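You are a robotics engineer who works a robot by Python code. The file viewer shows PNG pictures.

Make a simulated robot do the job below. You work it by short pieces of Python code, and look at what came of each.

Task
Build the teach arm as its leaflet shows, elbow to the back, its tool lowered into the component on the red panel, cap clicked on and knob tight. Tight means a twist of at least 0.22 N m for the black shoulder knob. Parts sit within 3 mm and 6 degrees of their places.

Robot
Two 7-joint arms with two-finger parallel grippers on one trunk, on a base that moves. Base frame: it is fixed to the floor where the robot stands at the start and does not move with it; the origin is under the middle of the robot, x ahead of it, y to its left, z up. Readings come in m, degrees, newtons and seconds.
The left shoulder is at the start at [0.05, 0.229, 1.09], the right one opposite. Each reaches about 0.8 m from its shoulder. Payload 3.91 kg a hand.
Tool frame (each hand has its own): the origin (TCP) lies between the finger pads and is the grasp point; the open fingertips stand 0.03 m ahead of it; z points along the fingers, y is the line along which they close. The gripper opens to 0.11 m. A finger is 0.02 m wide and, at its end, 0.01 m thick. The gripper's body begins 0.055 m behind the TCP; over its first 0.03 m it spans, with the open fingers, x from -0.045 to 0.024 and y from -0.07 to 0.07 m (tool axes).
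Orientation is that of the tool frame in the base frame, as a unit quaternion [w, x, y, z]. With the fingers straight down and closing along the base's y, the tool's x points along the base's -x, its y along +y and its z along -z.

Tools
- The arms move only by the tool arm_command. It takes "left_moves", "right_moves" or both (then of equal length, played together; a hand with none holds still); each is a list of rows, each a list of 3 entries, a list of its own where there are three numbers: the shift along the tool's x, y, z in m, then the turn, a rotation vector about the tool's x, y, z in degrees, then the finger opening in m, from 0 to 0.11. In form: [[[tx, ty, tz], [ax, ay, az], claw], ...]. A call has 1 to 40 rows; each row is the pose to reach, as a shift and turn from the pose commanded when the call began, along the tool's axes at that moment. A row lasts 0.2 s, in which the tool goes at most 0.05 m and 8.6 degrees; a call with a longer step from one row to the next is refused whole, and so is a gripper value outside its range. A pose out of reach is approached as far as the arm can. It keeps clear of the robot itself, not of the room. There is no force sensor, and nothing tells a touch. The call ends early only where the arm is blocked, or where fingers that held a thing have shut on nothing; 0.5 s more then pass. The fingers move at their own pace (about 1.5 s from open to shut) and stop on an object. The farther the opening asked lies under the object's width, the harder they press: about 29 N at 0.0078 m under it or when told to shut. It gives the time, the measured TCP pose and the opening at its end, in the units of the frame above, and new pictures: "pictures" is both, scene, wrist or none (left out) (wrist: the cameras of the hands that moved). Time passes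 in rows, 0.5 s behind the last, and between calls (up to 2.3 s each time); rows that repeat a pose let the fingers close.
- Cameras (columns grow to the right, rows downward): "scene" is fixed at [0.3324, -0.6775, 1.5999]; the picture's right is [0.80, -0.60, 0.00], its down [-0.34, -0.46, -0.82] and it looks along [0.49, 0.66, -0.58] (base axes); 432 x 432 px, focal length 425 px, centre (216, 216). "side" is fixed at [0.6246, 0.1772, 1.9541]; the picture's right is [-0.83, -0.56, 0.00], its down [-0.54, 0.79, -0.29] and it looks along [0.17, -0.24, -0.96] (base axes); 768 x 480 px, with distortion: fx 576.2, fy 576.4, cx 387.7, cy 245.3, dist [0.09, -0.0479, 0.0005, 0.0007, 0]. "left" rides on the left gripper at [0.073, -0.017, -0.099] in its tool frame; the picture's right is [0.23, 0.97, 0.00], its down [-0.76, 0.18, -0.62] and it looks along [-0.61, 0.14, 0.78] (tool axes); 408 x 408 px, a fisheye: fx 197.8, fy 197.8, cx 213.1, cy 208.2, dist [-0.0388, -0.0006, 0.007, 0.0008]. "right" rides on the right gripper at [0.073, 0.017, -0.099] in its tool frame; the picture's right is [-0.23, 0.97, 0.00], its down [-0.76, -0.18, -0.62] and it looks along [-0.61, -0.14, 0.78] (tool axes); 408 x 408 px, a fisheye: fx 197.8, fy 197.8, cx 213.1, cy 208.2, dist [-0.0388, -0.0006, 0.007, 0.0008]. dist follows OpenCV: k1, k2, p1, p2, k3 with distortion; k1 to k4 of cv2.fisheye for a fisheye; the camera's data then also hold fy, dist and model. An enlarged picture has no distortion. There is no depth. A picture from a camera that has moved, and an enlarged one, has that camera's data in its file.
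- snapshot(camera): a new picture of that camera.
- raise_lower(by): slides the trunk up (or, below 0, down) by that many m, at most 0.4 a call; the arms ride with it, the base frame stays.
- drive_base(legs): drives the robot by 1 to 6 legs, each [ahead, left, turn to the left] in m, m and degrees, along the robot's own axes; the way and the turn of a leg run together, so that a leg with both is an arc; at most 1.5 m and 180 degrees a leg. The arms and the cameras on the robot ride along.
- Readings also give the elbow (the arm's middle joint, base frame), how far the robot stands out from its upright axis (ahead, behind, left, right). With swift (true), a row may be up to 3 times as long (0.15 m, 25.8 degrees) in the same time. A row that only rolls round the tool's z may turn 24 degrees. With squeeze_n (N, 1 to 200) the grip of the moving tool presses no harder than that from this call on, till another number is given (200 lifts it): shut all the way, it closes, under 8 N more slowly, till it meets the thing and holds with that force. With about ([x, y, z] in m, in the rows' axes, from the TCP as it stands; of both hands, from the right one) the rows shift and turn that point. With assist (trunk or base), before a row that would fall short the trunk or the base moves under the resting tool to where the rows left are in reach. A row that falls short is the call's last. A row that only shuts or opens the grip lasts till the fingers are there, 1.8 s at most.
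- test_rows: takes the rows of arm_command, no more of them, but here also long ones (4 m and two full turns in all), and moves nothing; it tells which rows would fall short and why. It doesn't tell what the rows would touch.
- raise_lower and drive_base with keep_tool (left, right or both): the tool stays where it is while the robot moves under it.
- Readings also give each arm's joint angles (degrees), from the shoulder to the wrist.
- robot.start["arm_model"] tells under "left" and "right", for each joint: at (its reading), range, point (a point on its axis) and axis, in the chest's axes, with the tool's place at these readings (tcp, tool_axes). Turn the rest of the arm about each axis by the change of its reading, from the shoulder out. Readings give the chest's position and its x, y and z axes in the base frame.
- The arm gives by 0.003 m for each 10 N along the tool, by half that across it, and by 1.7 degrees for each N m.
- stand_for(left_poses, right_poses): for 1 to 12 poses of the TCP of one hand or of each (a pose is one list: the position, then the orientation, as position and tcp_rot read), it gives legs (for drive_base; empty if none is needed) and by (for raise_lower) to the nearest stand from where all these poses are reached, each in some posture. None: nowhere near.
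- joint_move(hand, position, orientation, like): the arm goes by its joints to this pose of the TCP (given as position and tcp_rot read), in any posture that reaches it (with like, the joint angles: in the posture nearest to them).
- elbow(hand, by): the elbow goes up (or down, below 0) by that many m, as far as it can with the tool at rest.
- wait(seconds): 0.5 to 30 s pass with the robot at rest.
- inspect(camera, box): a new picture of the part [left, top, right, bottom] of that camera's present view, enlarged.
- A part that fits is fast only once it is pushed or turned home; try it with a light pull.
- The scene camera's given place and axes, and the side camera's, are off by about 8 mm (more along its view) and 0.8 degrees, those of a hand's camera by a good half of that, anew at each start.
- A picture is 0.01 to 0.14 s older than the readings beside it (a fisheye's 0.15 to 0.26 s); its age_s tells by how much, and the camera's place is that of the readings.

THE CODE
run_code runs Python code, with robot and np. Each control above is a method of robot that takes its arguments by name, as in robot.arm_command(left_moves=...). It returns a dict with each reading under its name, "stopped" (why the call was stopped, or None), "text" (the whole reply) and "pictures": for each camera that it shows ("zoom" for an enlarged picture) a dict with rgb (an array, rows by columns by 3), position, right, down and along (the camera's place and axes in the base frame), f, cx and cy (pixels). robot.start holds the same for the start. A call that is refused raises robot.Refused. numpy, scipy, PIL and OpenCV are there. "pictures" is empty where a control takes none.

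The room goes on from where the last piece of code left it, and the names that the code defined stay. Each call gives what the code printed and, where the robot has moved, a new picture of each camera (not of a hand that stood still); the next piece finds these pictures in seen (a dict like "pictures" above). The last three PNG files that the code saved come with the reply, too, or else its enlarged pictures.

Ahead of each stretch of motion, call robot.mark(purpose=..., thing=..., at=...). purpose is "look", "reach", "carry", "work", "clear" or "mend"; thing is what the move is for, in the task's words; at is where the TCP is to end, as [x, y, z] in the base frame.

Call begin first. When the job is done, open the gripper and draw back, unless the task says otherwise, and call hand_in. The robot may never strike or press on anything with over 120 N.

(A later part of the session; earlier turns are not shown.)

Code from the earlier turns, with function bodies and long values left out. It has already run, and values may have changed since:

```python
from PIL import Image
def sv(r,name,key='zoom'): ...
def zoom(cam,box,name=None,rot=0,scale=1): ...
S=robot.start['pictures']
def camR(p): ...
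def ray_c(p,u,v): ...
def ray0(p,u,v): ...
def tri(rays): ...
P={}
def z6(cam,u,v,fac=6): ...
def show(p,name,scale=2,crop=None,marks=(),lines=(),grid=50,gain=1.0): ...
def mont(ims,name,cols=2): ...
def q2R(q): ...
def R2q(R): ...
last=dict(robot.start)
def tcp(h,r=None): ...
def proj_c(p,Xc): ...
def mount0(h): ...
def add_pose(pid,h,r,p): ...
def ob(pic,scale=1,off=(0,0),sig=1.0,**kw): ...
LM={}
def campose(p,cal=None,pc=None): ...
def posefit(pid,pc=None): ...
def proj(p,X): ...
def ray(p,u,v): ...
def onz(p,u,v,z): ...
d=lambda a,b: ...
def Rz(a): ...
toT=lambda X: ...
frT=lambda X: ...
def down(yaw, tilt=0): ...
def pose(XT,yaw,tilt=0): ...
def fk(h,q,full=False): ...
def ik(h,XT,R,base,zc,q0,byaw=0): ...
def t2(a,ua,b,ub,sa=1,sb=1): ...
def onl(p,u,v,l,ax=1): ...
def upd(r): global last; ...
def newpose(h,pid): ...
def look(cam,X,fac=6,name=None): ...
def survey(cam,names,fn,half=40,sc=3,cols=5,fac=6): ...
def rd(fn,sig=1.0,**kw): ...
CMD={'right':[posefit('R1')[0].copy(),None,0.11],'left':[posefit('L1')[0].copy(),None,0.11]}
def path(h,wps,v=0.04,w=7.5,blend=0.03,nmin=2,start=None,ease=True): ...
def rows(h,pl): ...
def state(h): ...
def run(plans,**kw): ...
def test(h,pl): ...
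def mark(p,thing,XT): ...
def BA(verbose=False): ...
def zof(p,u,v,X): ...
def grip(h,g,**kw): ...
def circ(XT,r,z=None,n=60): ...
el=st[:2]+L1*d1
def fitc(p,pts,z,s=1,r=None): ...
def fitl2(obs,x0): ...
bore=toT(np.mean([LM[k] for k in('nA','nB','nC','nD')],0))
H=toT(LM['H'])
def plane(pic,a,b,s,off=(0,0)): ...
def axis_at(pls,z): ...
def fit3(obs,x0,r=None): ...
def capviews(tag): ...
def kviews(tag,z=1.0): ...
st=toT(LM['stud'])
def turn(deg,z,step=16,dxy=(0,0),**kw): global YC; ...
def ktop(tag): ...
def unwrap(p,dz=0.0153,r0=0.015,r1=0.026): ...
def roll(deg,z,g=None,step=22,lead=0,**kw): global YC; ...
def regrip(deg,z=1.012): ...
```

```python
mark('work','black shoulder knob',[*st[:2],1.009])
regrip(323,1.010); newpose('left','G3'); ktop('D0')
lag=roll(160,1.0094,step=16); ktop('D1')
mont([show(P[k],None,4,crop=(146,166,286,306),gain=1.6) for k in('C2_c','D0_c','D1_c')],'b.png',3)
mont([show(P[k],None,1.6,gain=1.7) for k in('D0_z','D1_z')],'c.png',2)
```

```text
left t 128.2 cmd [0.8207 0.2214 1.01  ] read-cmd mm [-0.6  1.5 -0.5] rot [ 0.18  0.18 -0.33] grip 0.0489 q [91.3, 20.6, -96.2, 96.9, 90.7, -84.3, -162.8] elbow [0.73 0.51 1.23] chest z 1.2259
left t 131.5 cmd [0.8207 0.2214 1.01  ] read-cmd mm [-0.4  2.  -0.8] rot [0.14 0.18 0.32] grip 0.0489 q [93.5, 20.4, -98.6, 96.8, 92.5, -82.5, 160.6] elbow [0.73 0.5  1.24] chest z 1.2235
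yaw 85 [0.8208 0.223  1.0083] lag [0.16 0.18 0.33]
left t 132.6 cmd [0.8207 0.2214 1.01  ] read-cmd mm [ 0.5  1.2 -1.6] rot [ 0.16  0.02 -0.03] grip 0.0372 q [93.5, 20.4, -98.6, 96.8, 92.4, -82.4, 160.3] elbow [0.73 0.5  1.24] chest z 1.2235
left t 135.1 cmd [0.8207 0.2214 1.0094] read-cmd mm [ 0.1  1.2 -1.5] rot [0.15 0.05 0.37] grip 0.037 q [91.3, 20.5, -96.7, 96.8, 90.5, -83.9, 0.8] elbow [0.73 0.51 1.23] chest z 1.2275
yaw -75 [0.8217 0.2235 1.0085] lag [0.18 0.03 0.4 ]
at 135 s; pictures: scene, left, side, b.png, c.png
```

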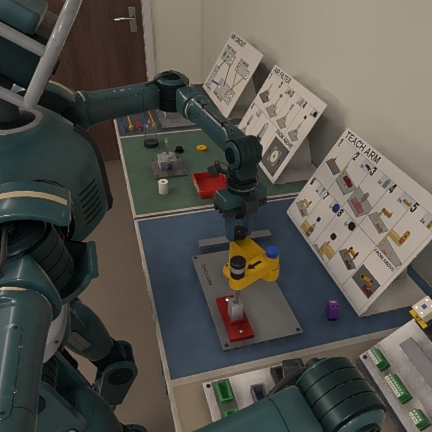

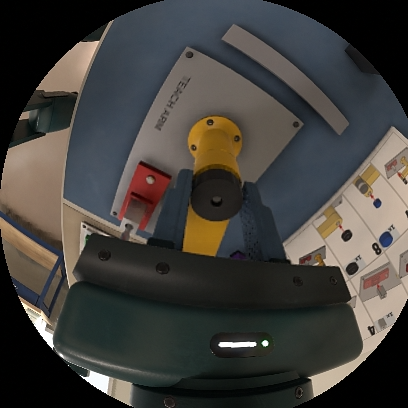

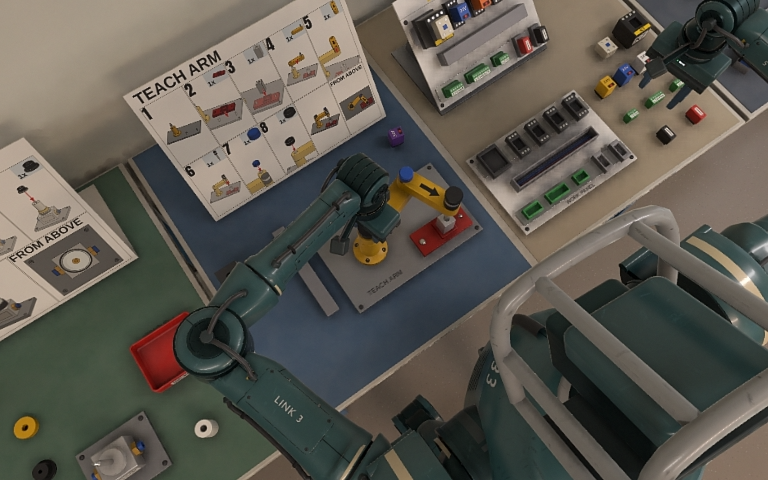

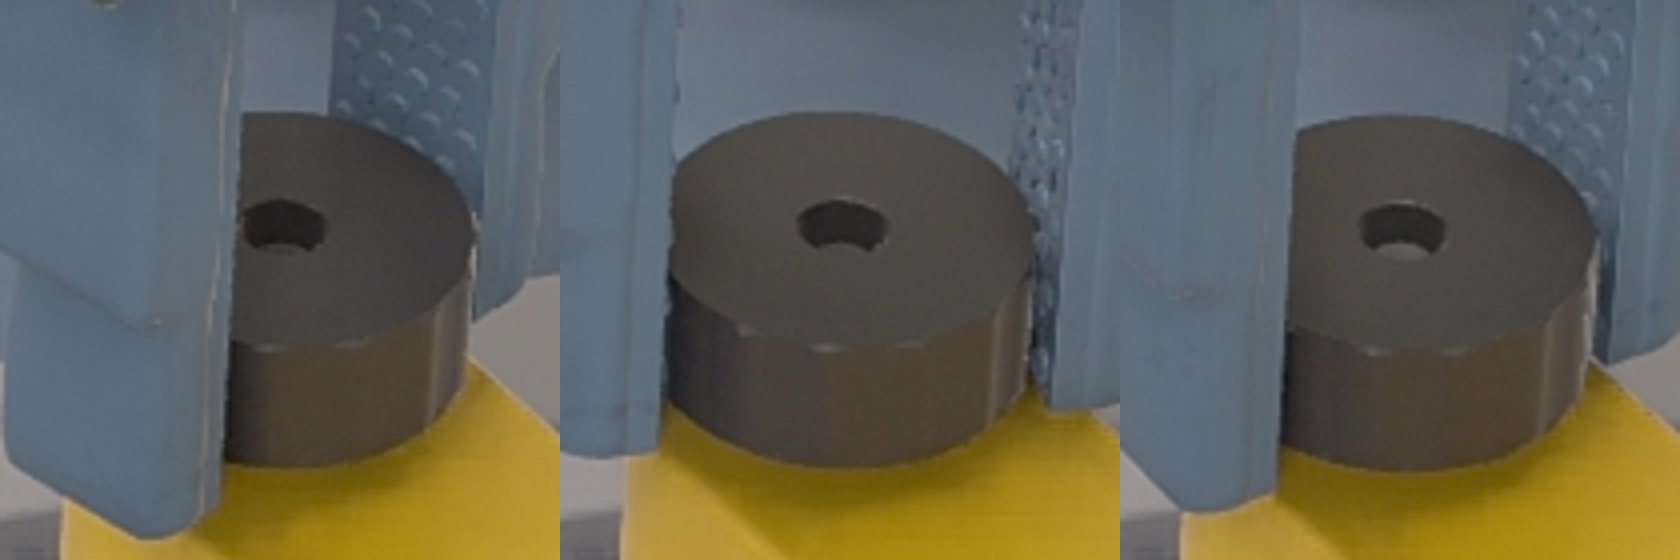

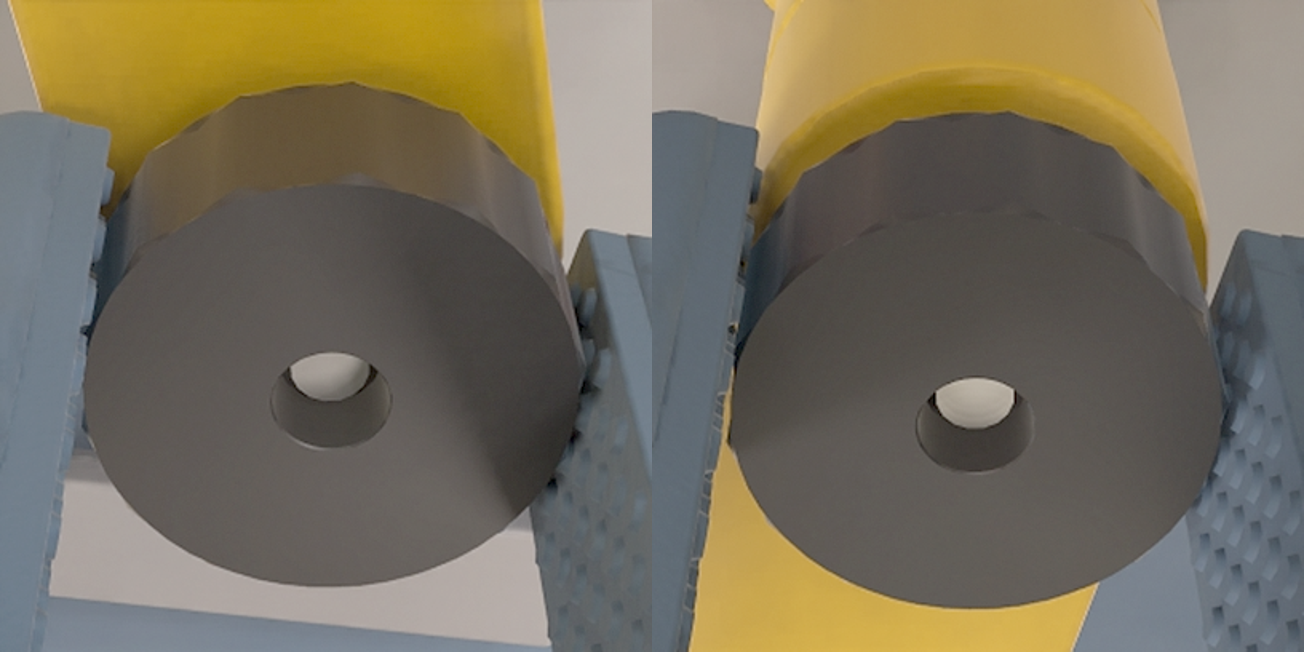

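```python
def rimy(k,x0=208,x1=236):
    a=P[k]['rgb'].astype(float); b=(a[...,2]-a[...,0])[180:203,x0:x1]; lum=a.sum(2)[180:203,x0:x1]
    hi=lum[:4].mean(0); lo=lum[-3:].mean(0); return (180+((lum-lo)/(hi-lo)).sum(0)).mean()
def rimy2(k,x0=208,x1=232):
    a=P[k]['rgb'].astype(float)[268:292,x0:x1,0]; g=np.clip(np.diff(a,axis=0),0,None)**2
    return (268+(g*np.arange(len(g))[:,None]).sum(0)/g.sum(0)).mean()
ks=['c_L18','A0_c','A1_c','B0_c','B1_c','B2_c','C0_c','C1_c','C2_c','D0_c','D1_c']
y=np.array([[rimy(k),rimy2(k)] for k in ks]); print(np.c_[y[1:],np.diff(y,axis=0)].round(2))
p=look('scene',frT(H+[0.03,0.02,-0.02]),4.5,'c_D1b'); show(p,'c.png',2.5,marks=proj(p,[LM[k] for k in('nA','nB','nC','nD','ztip','stud')]),gain=1.3)
```

```text
[[189.06 278.34   0.99  -0.16]
 [189.66 279.67   0.61   1.33]
 [190.32 280.56   0.66   0.89]
 [191.5  281.58   1.18   1.02]
 [192.33 281.62   0.83   0.04]
 [192.62 282.16   0.29   0.54]
 [194.03 281.88   1.41  -0.28]
 [194.49 282.3    0.46   0.42]
 [194.99 282.62   0.5    0.33]
 [195.93 282.96   0.94   0.34]]
at 135 s; pictures: c.png
```

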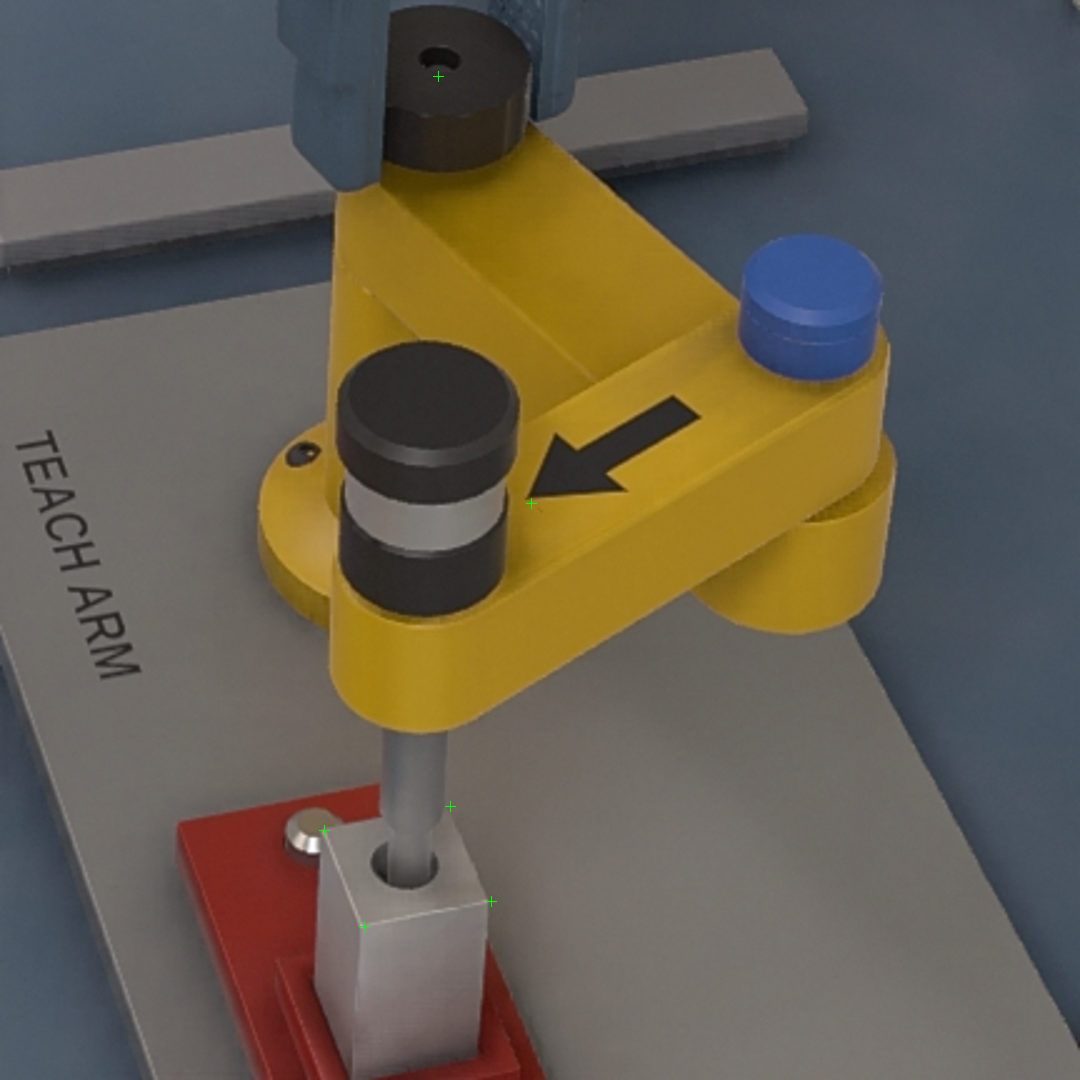

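```python
mark('work','black shoulder knob',[*st[:2],1.0085])
lag=roll(12,1.0086,step=3,lead=2,squeeze_n=26); ktop('D2')
mont([show(P[k],None,4,crop=(146,166,286,306),gain=1.6) for k in('D1_c','D2_c')],'b.png',2)
mont([show(P[k],None,1.6,gain=1.7) for k in('D1_z','D2_z')],'c.png',2)
```

```text
left t 136.6 cmd [0.8207 0.2214 1.0086] read-cmd mm [1.4 2.2 0.3] rot [ 0.19 -0.13  1.29] grip 0.0366 q [92.7, 20.6, -97.6, 96.9, 91.6, -83.1, -10.3] elbow [0.73 0.51 1.24] chest z 1.2231
yaw -87 [0.8217 0.2235 1.0081] lag [ 0.08 -0.09  1.32]
at 137 s; pictures: scene, left, side, b.png, c.png
```

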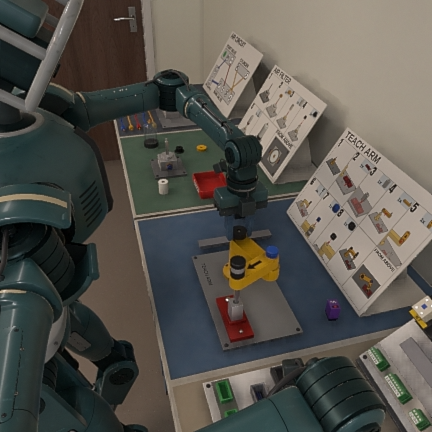

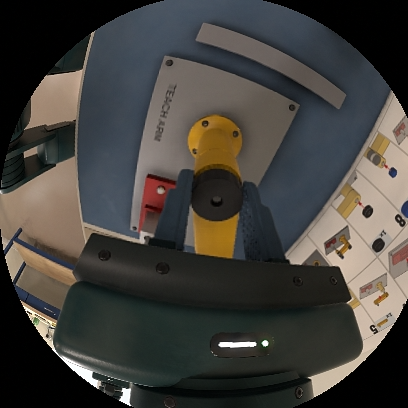

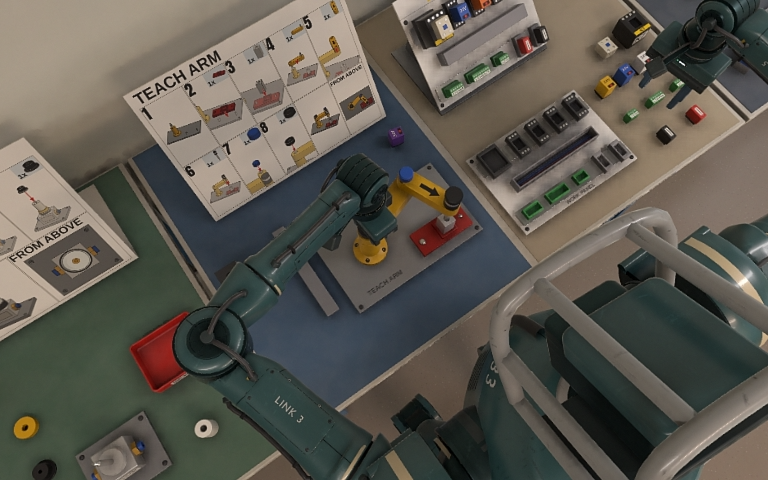

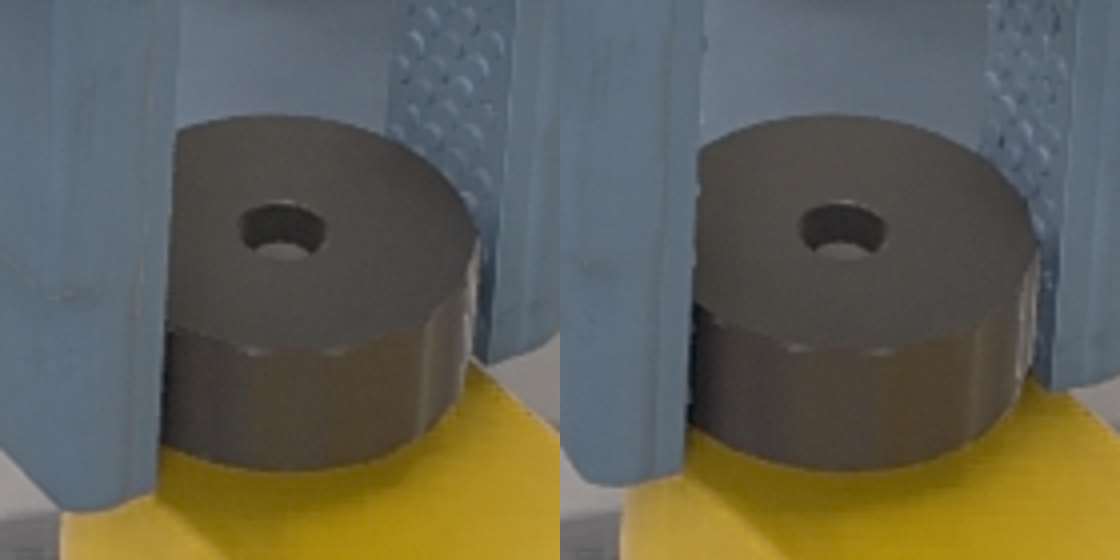

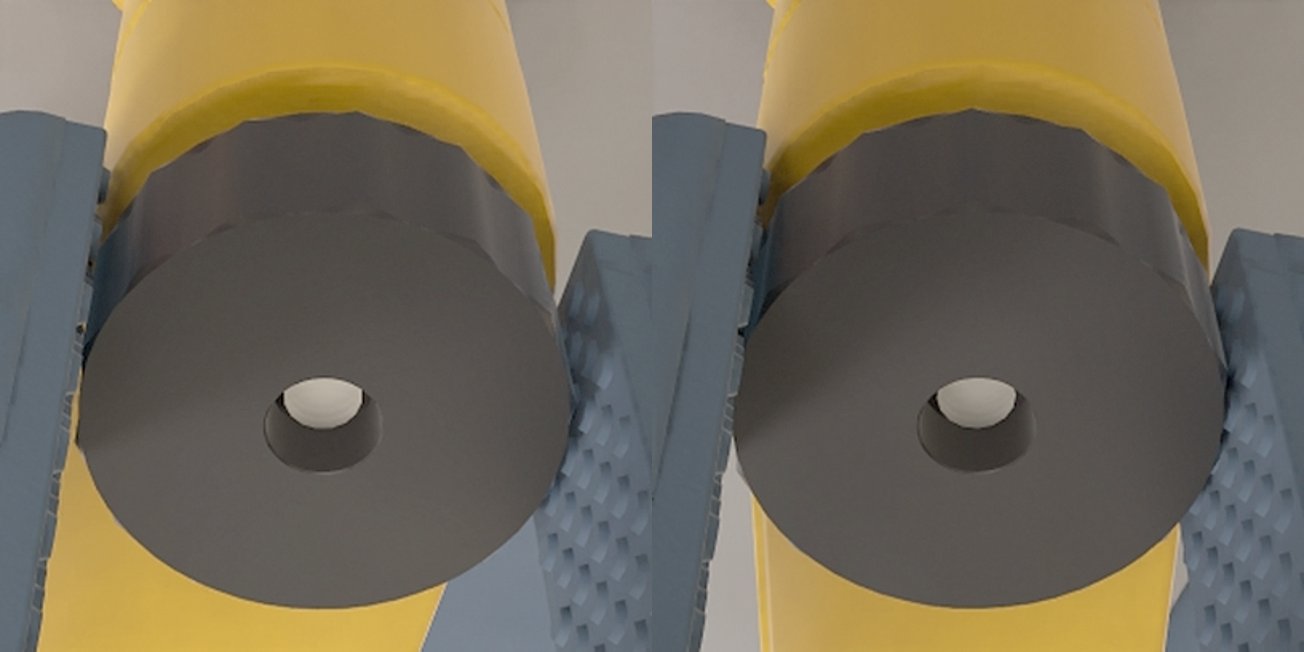

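```python
c=toT(CMD['left'][0])
mark('clear','black shoulder knob',[0.74,0.46,1.12])
grip('left',0.06)
assert last['left_gripper_width']>0.05
run({'left':path('left',[(c+[0,0,0.075],None,None),([0.74,0.46,1.12],down(-60),0.08)],v=[0.025,0.04],blend=0.02)})
p=look('scene',frT([0.81,0.13,0.95]),3.6,'c_end'); show(p,'a.png',2.5,gain=1.3)
p=look('side',frT([0.81,0.14,0.97]),4,'s_end'); show(p,'b.png',1.6,gain=1.2)
a=robot.snapshot(camera='side')['pictures']['side']['rgb']; mont([Image.fromarray(S['side']['rgb']),Image.fromarray(a)],'c.png',1)
```

```text
left t 137.4 cmd [0.8207 0.2214 1.0086] read-cmd mm [ 0.2  1.3 -1. ] rot [-0.06 -0.1  -0.18] grip 0.0597 q [92.6, 20.5, -97.5, 97.0, 91.6, -83.1, -11.7] elbow [0.73 0.51 1.23] chest z 1.223
left t 140.1 cmd [0.74 0.46 1.12] read-cmd mm [ 0.5  2.6 -0.5] rot [-0.4  -0.1  -0.28] grip 0.0796 q [104.3, 68.6, -89.0, 123.6, 102.4, -98.6, -5.0] elbow [0.55 0.7  1.26] chest z 1.2251
at 140 s; pictures: scene, left, side, a.png, b.png, c.png
```

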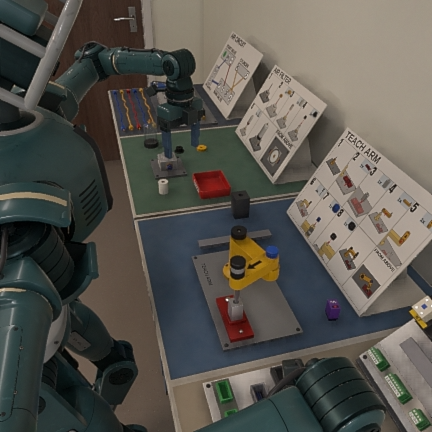

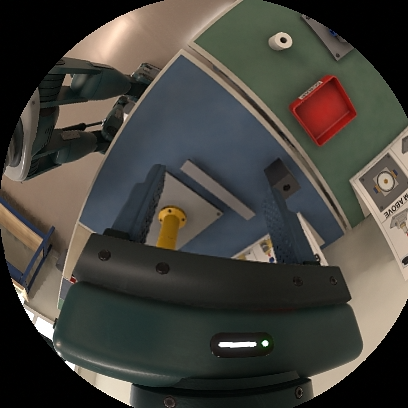

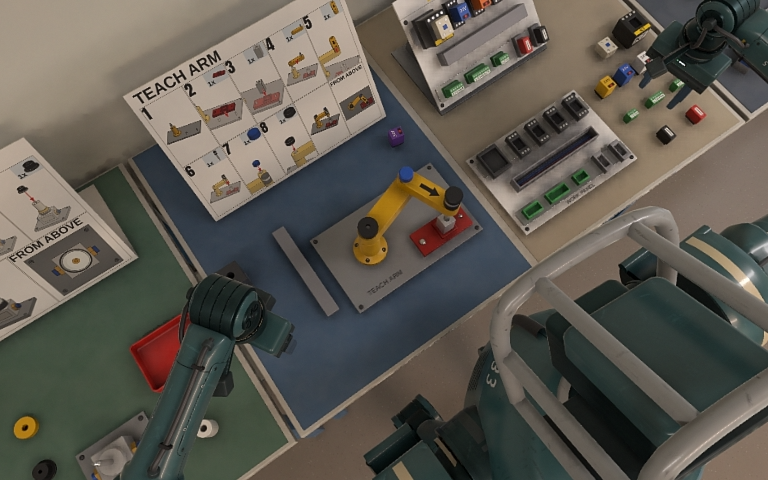

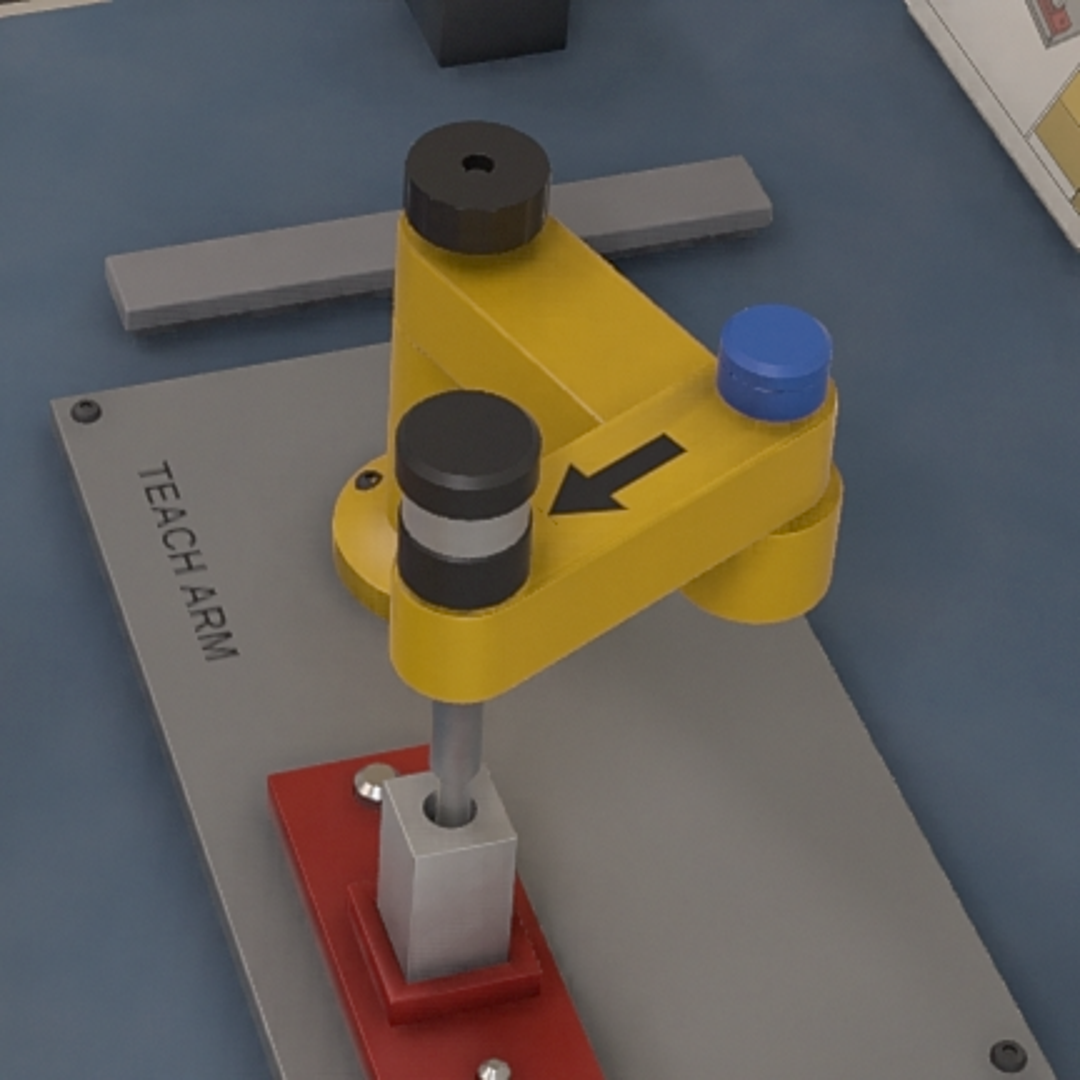

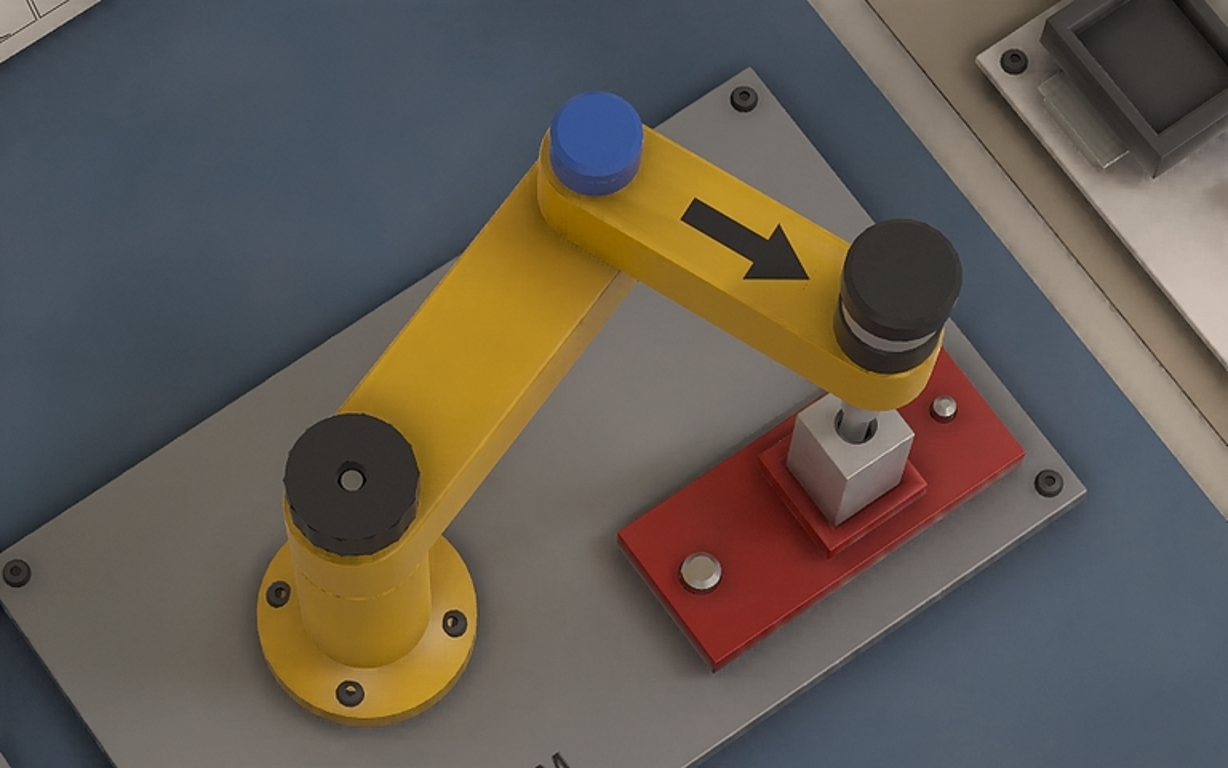

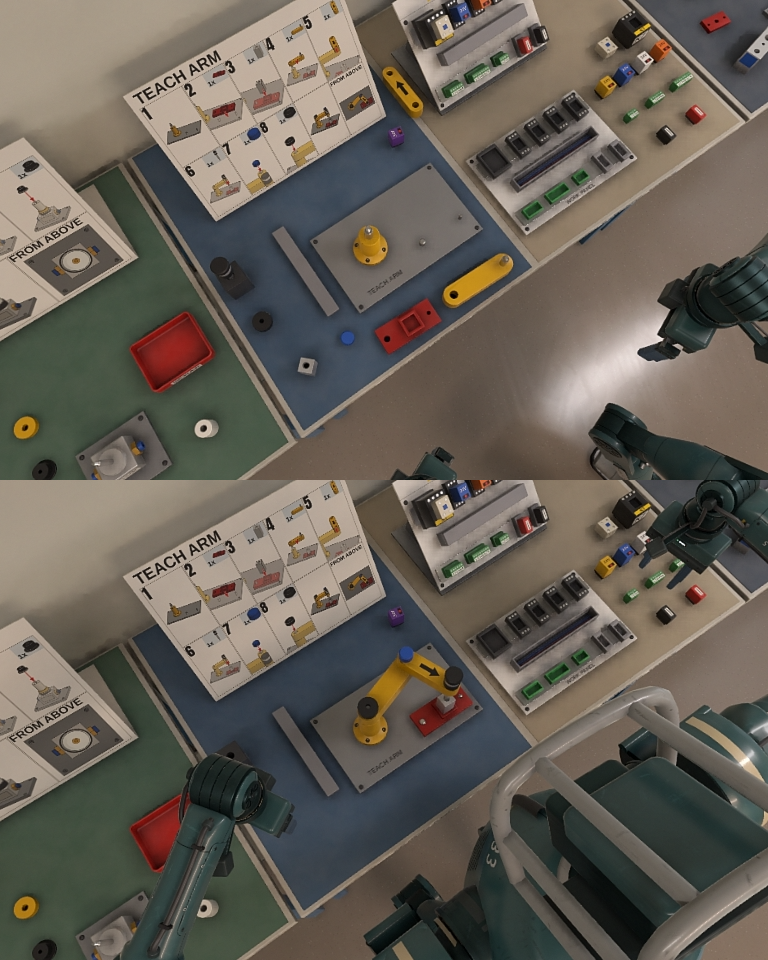

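```python
for n,a,b in [('knob',(478,163),(352,476)),('cap',(776,337),(597,131)),('tool',(469,435),(904,271)),('comp D',(383,781),(849,477)),('comp C',(415,855),(914,435))]: print(n,*t2('c_end',a,'s_end',b,2.5,1.6))
print('stud',st,'elbow',el,'bore',bore,toT(LM['nD']),toT(LM['nC']))
```

```text
knob [0.822  0.2217 0.9964] 0.1
cap [0.859  0.1127 1.0204] 0.17
tool [0.7707 0.0754 1.042 ] 0.06
comp D [0.7595 0.0886 0.923 ] 0.32
comp C [0.7596 0.0646 0.9228] 0.19
stud [0.822  0.2215 0.9916] elbow [0.8598 0.113 ] bore [0.7725 0.0762 0.9221] [0.7599 0.0889 0.9224] [0.7602 0.064  0.9224]
at 140 s; pictures: none, as the robot has not moved
```

Request:
hand_in()

```text
Handed in.
```

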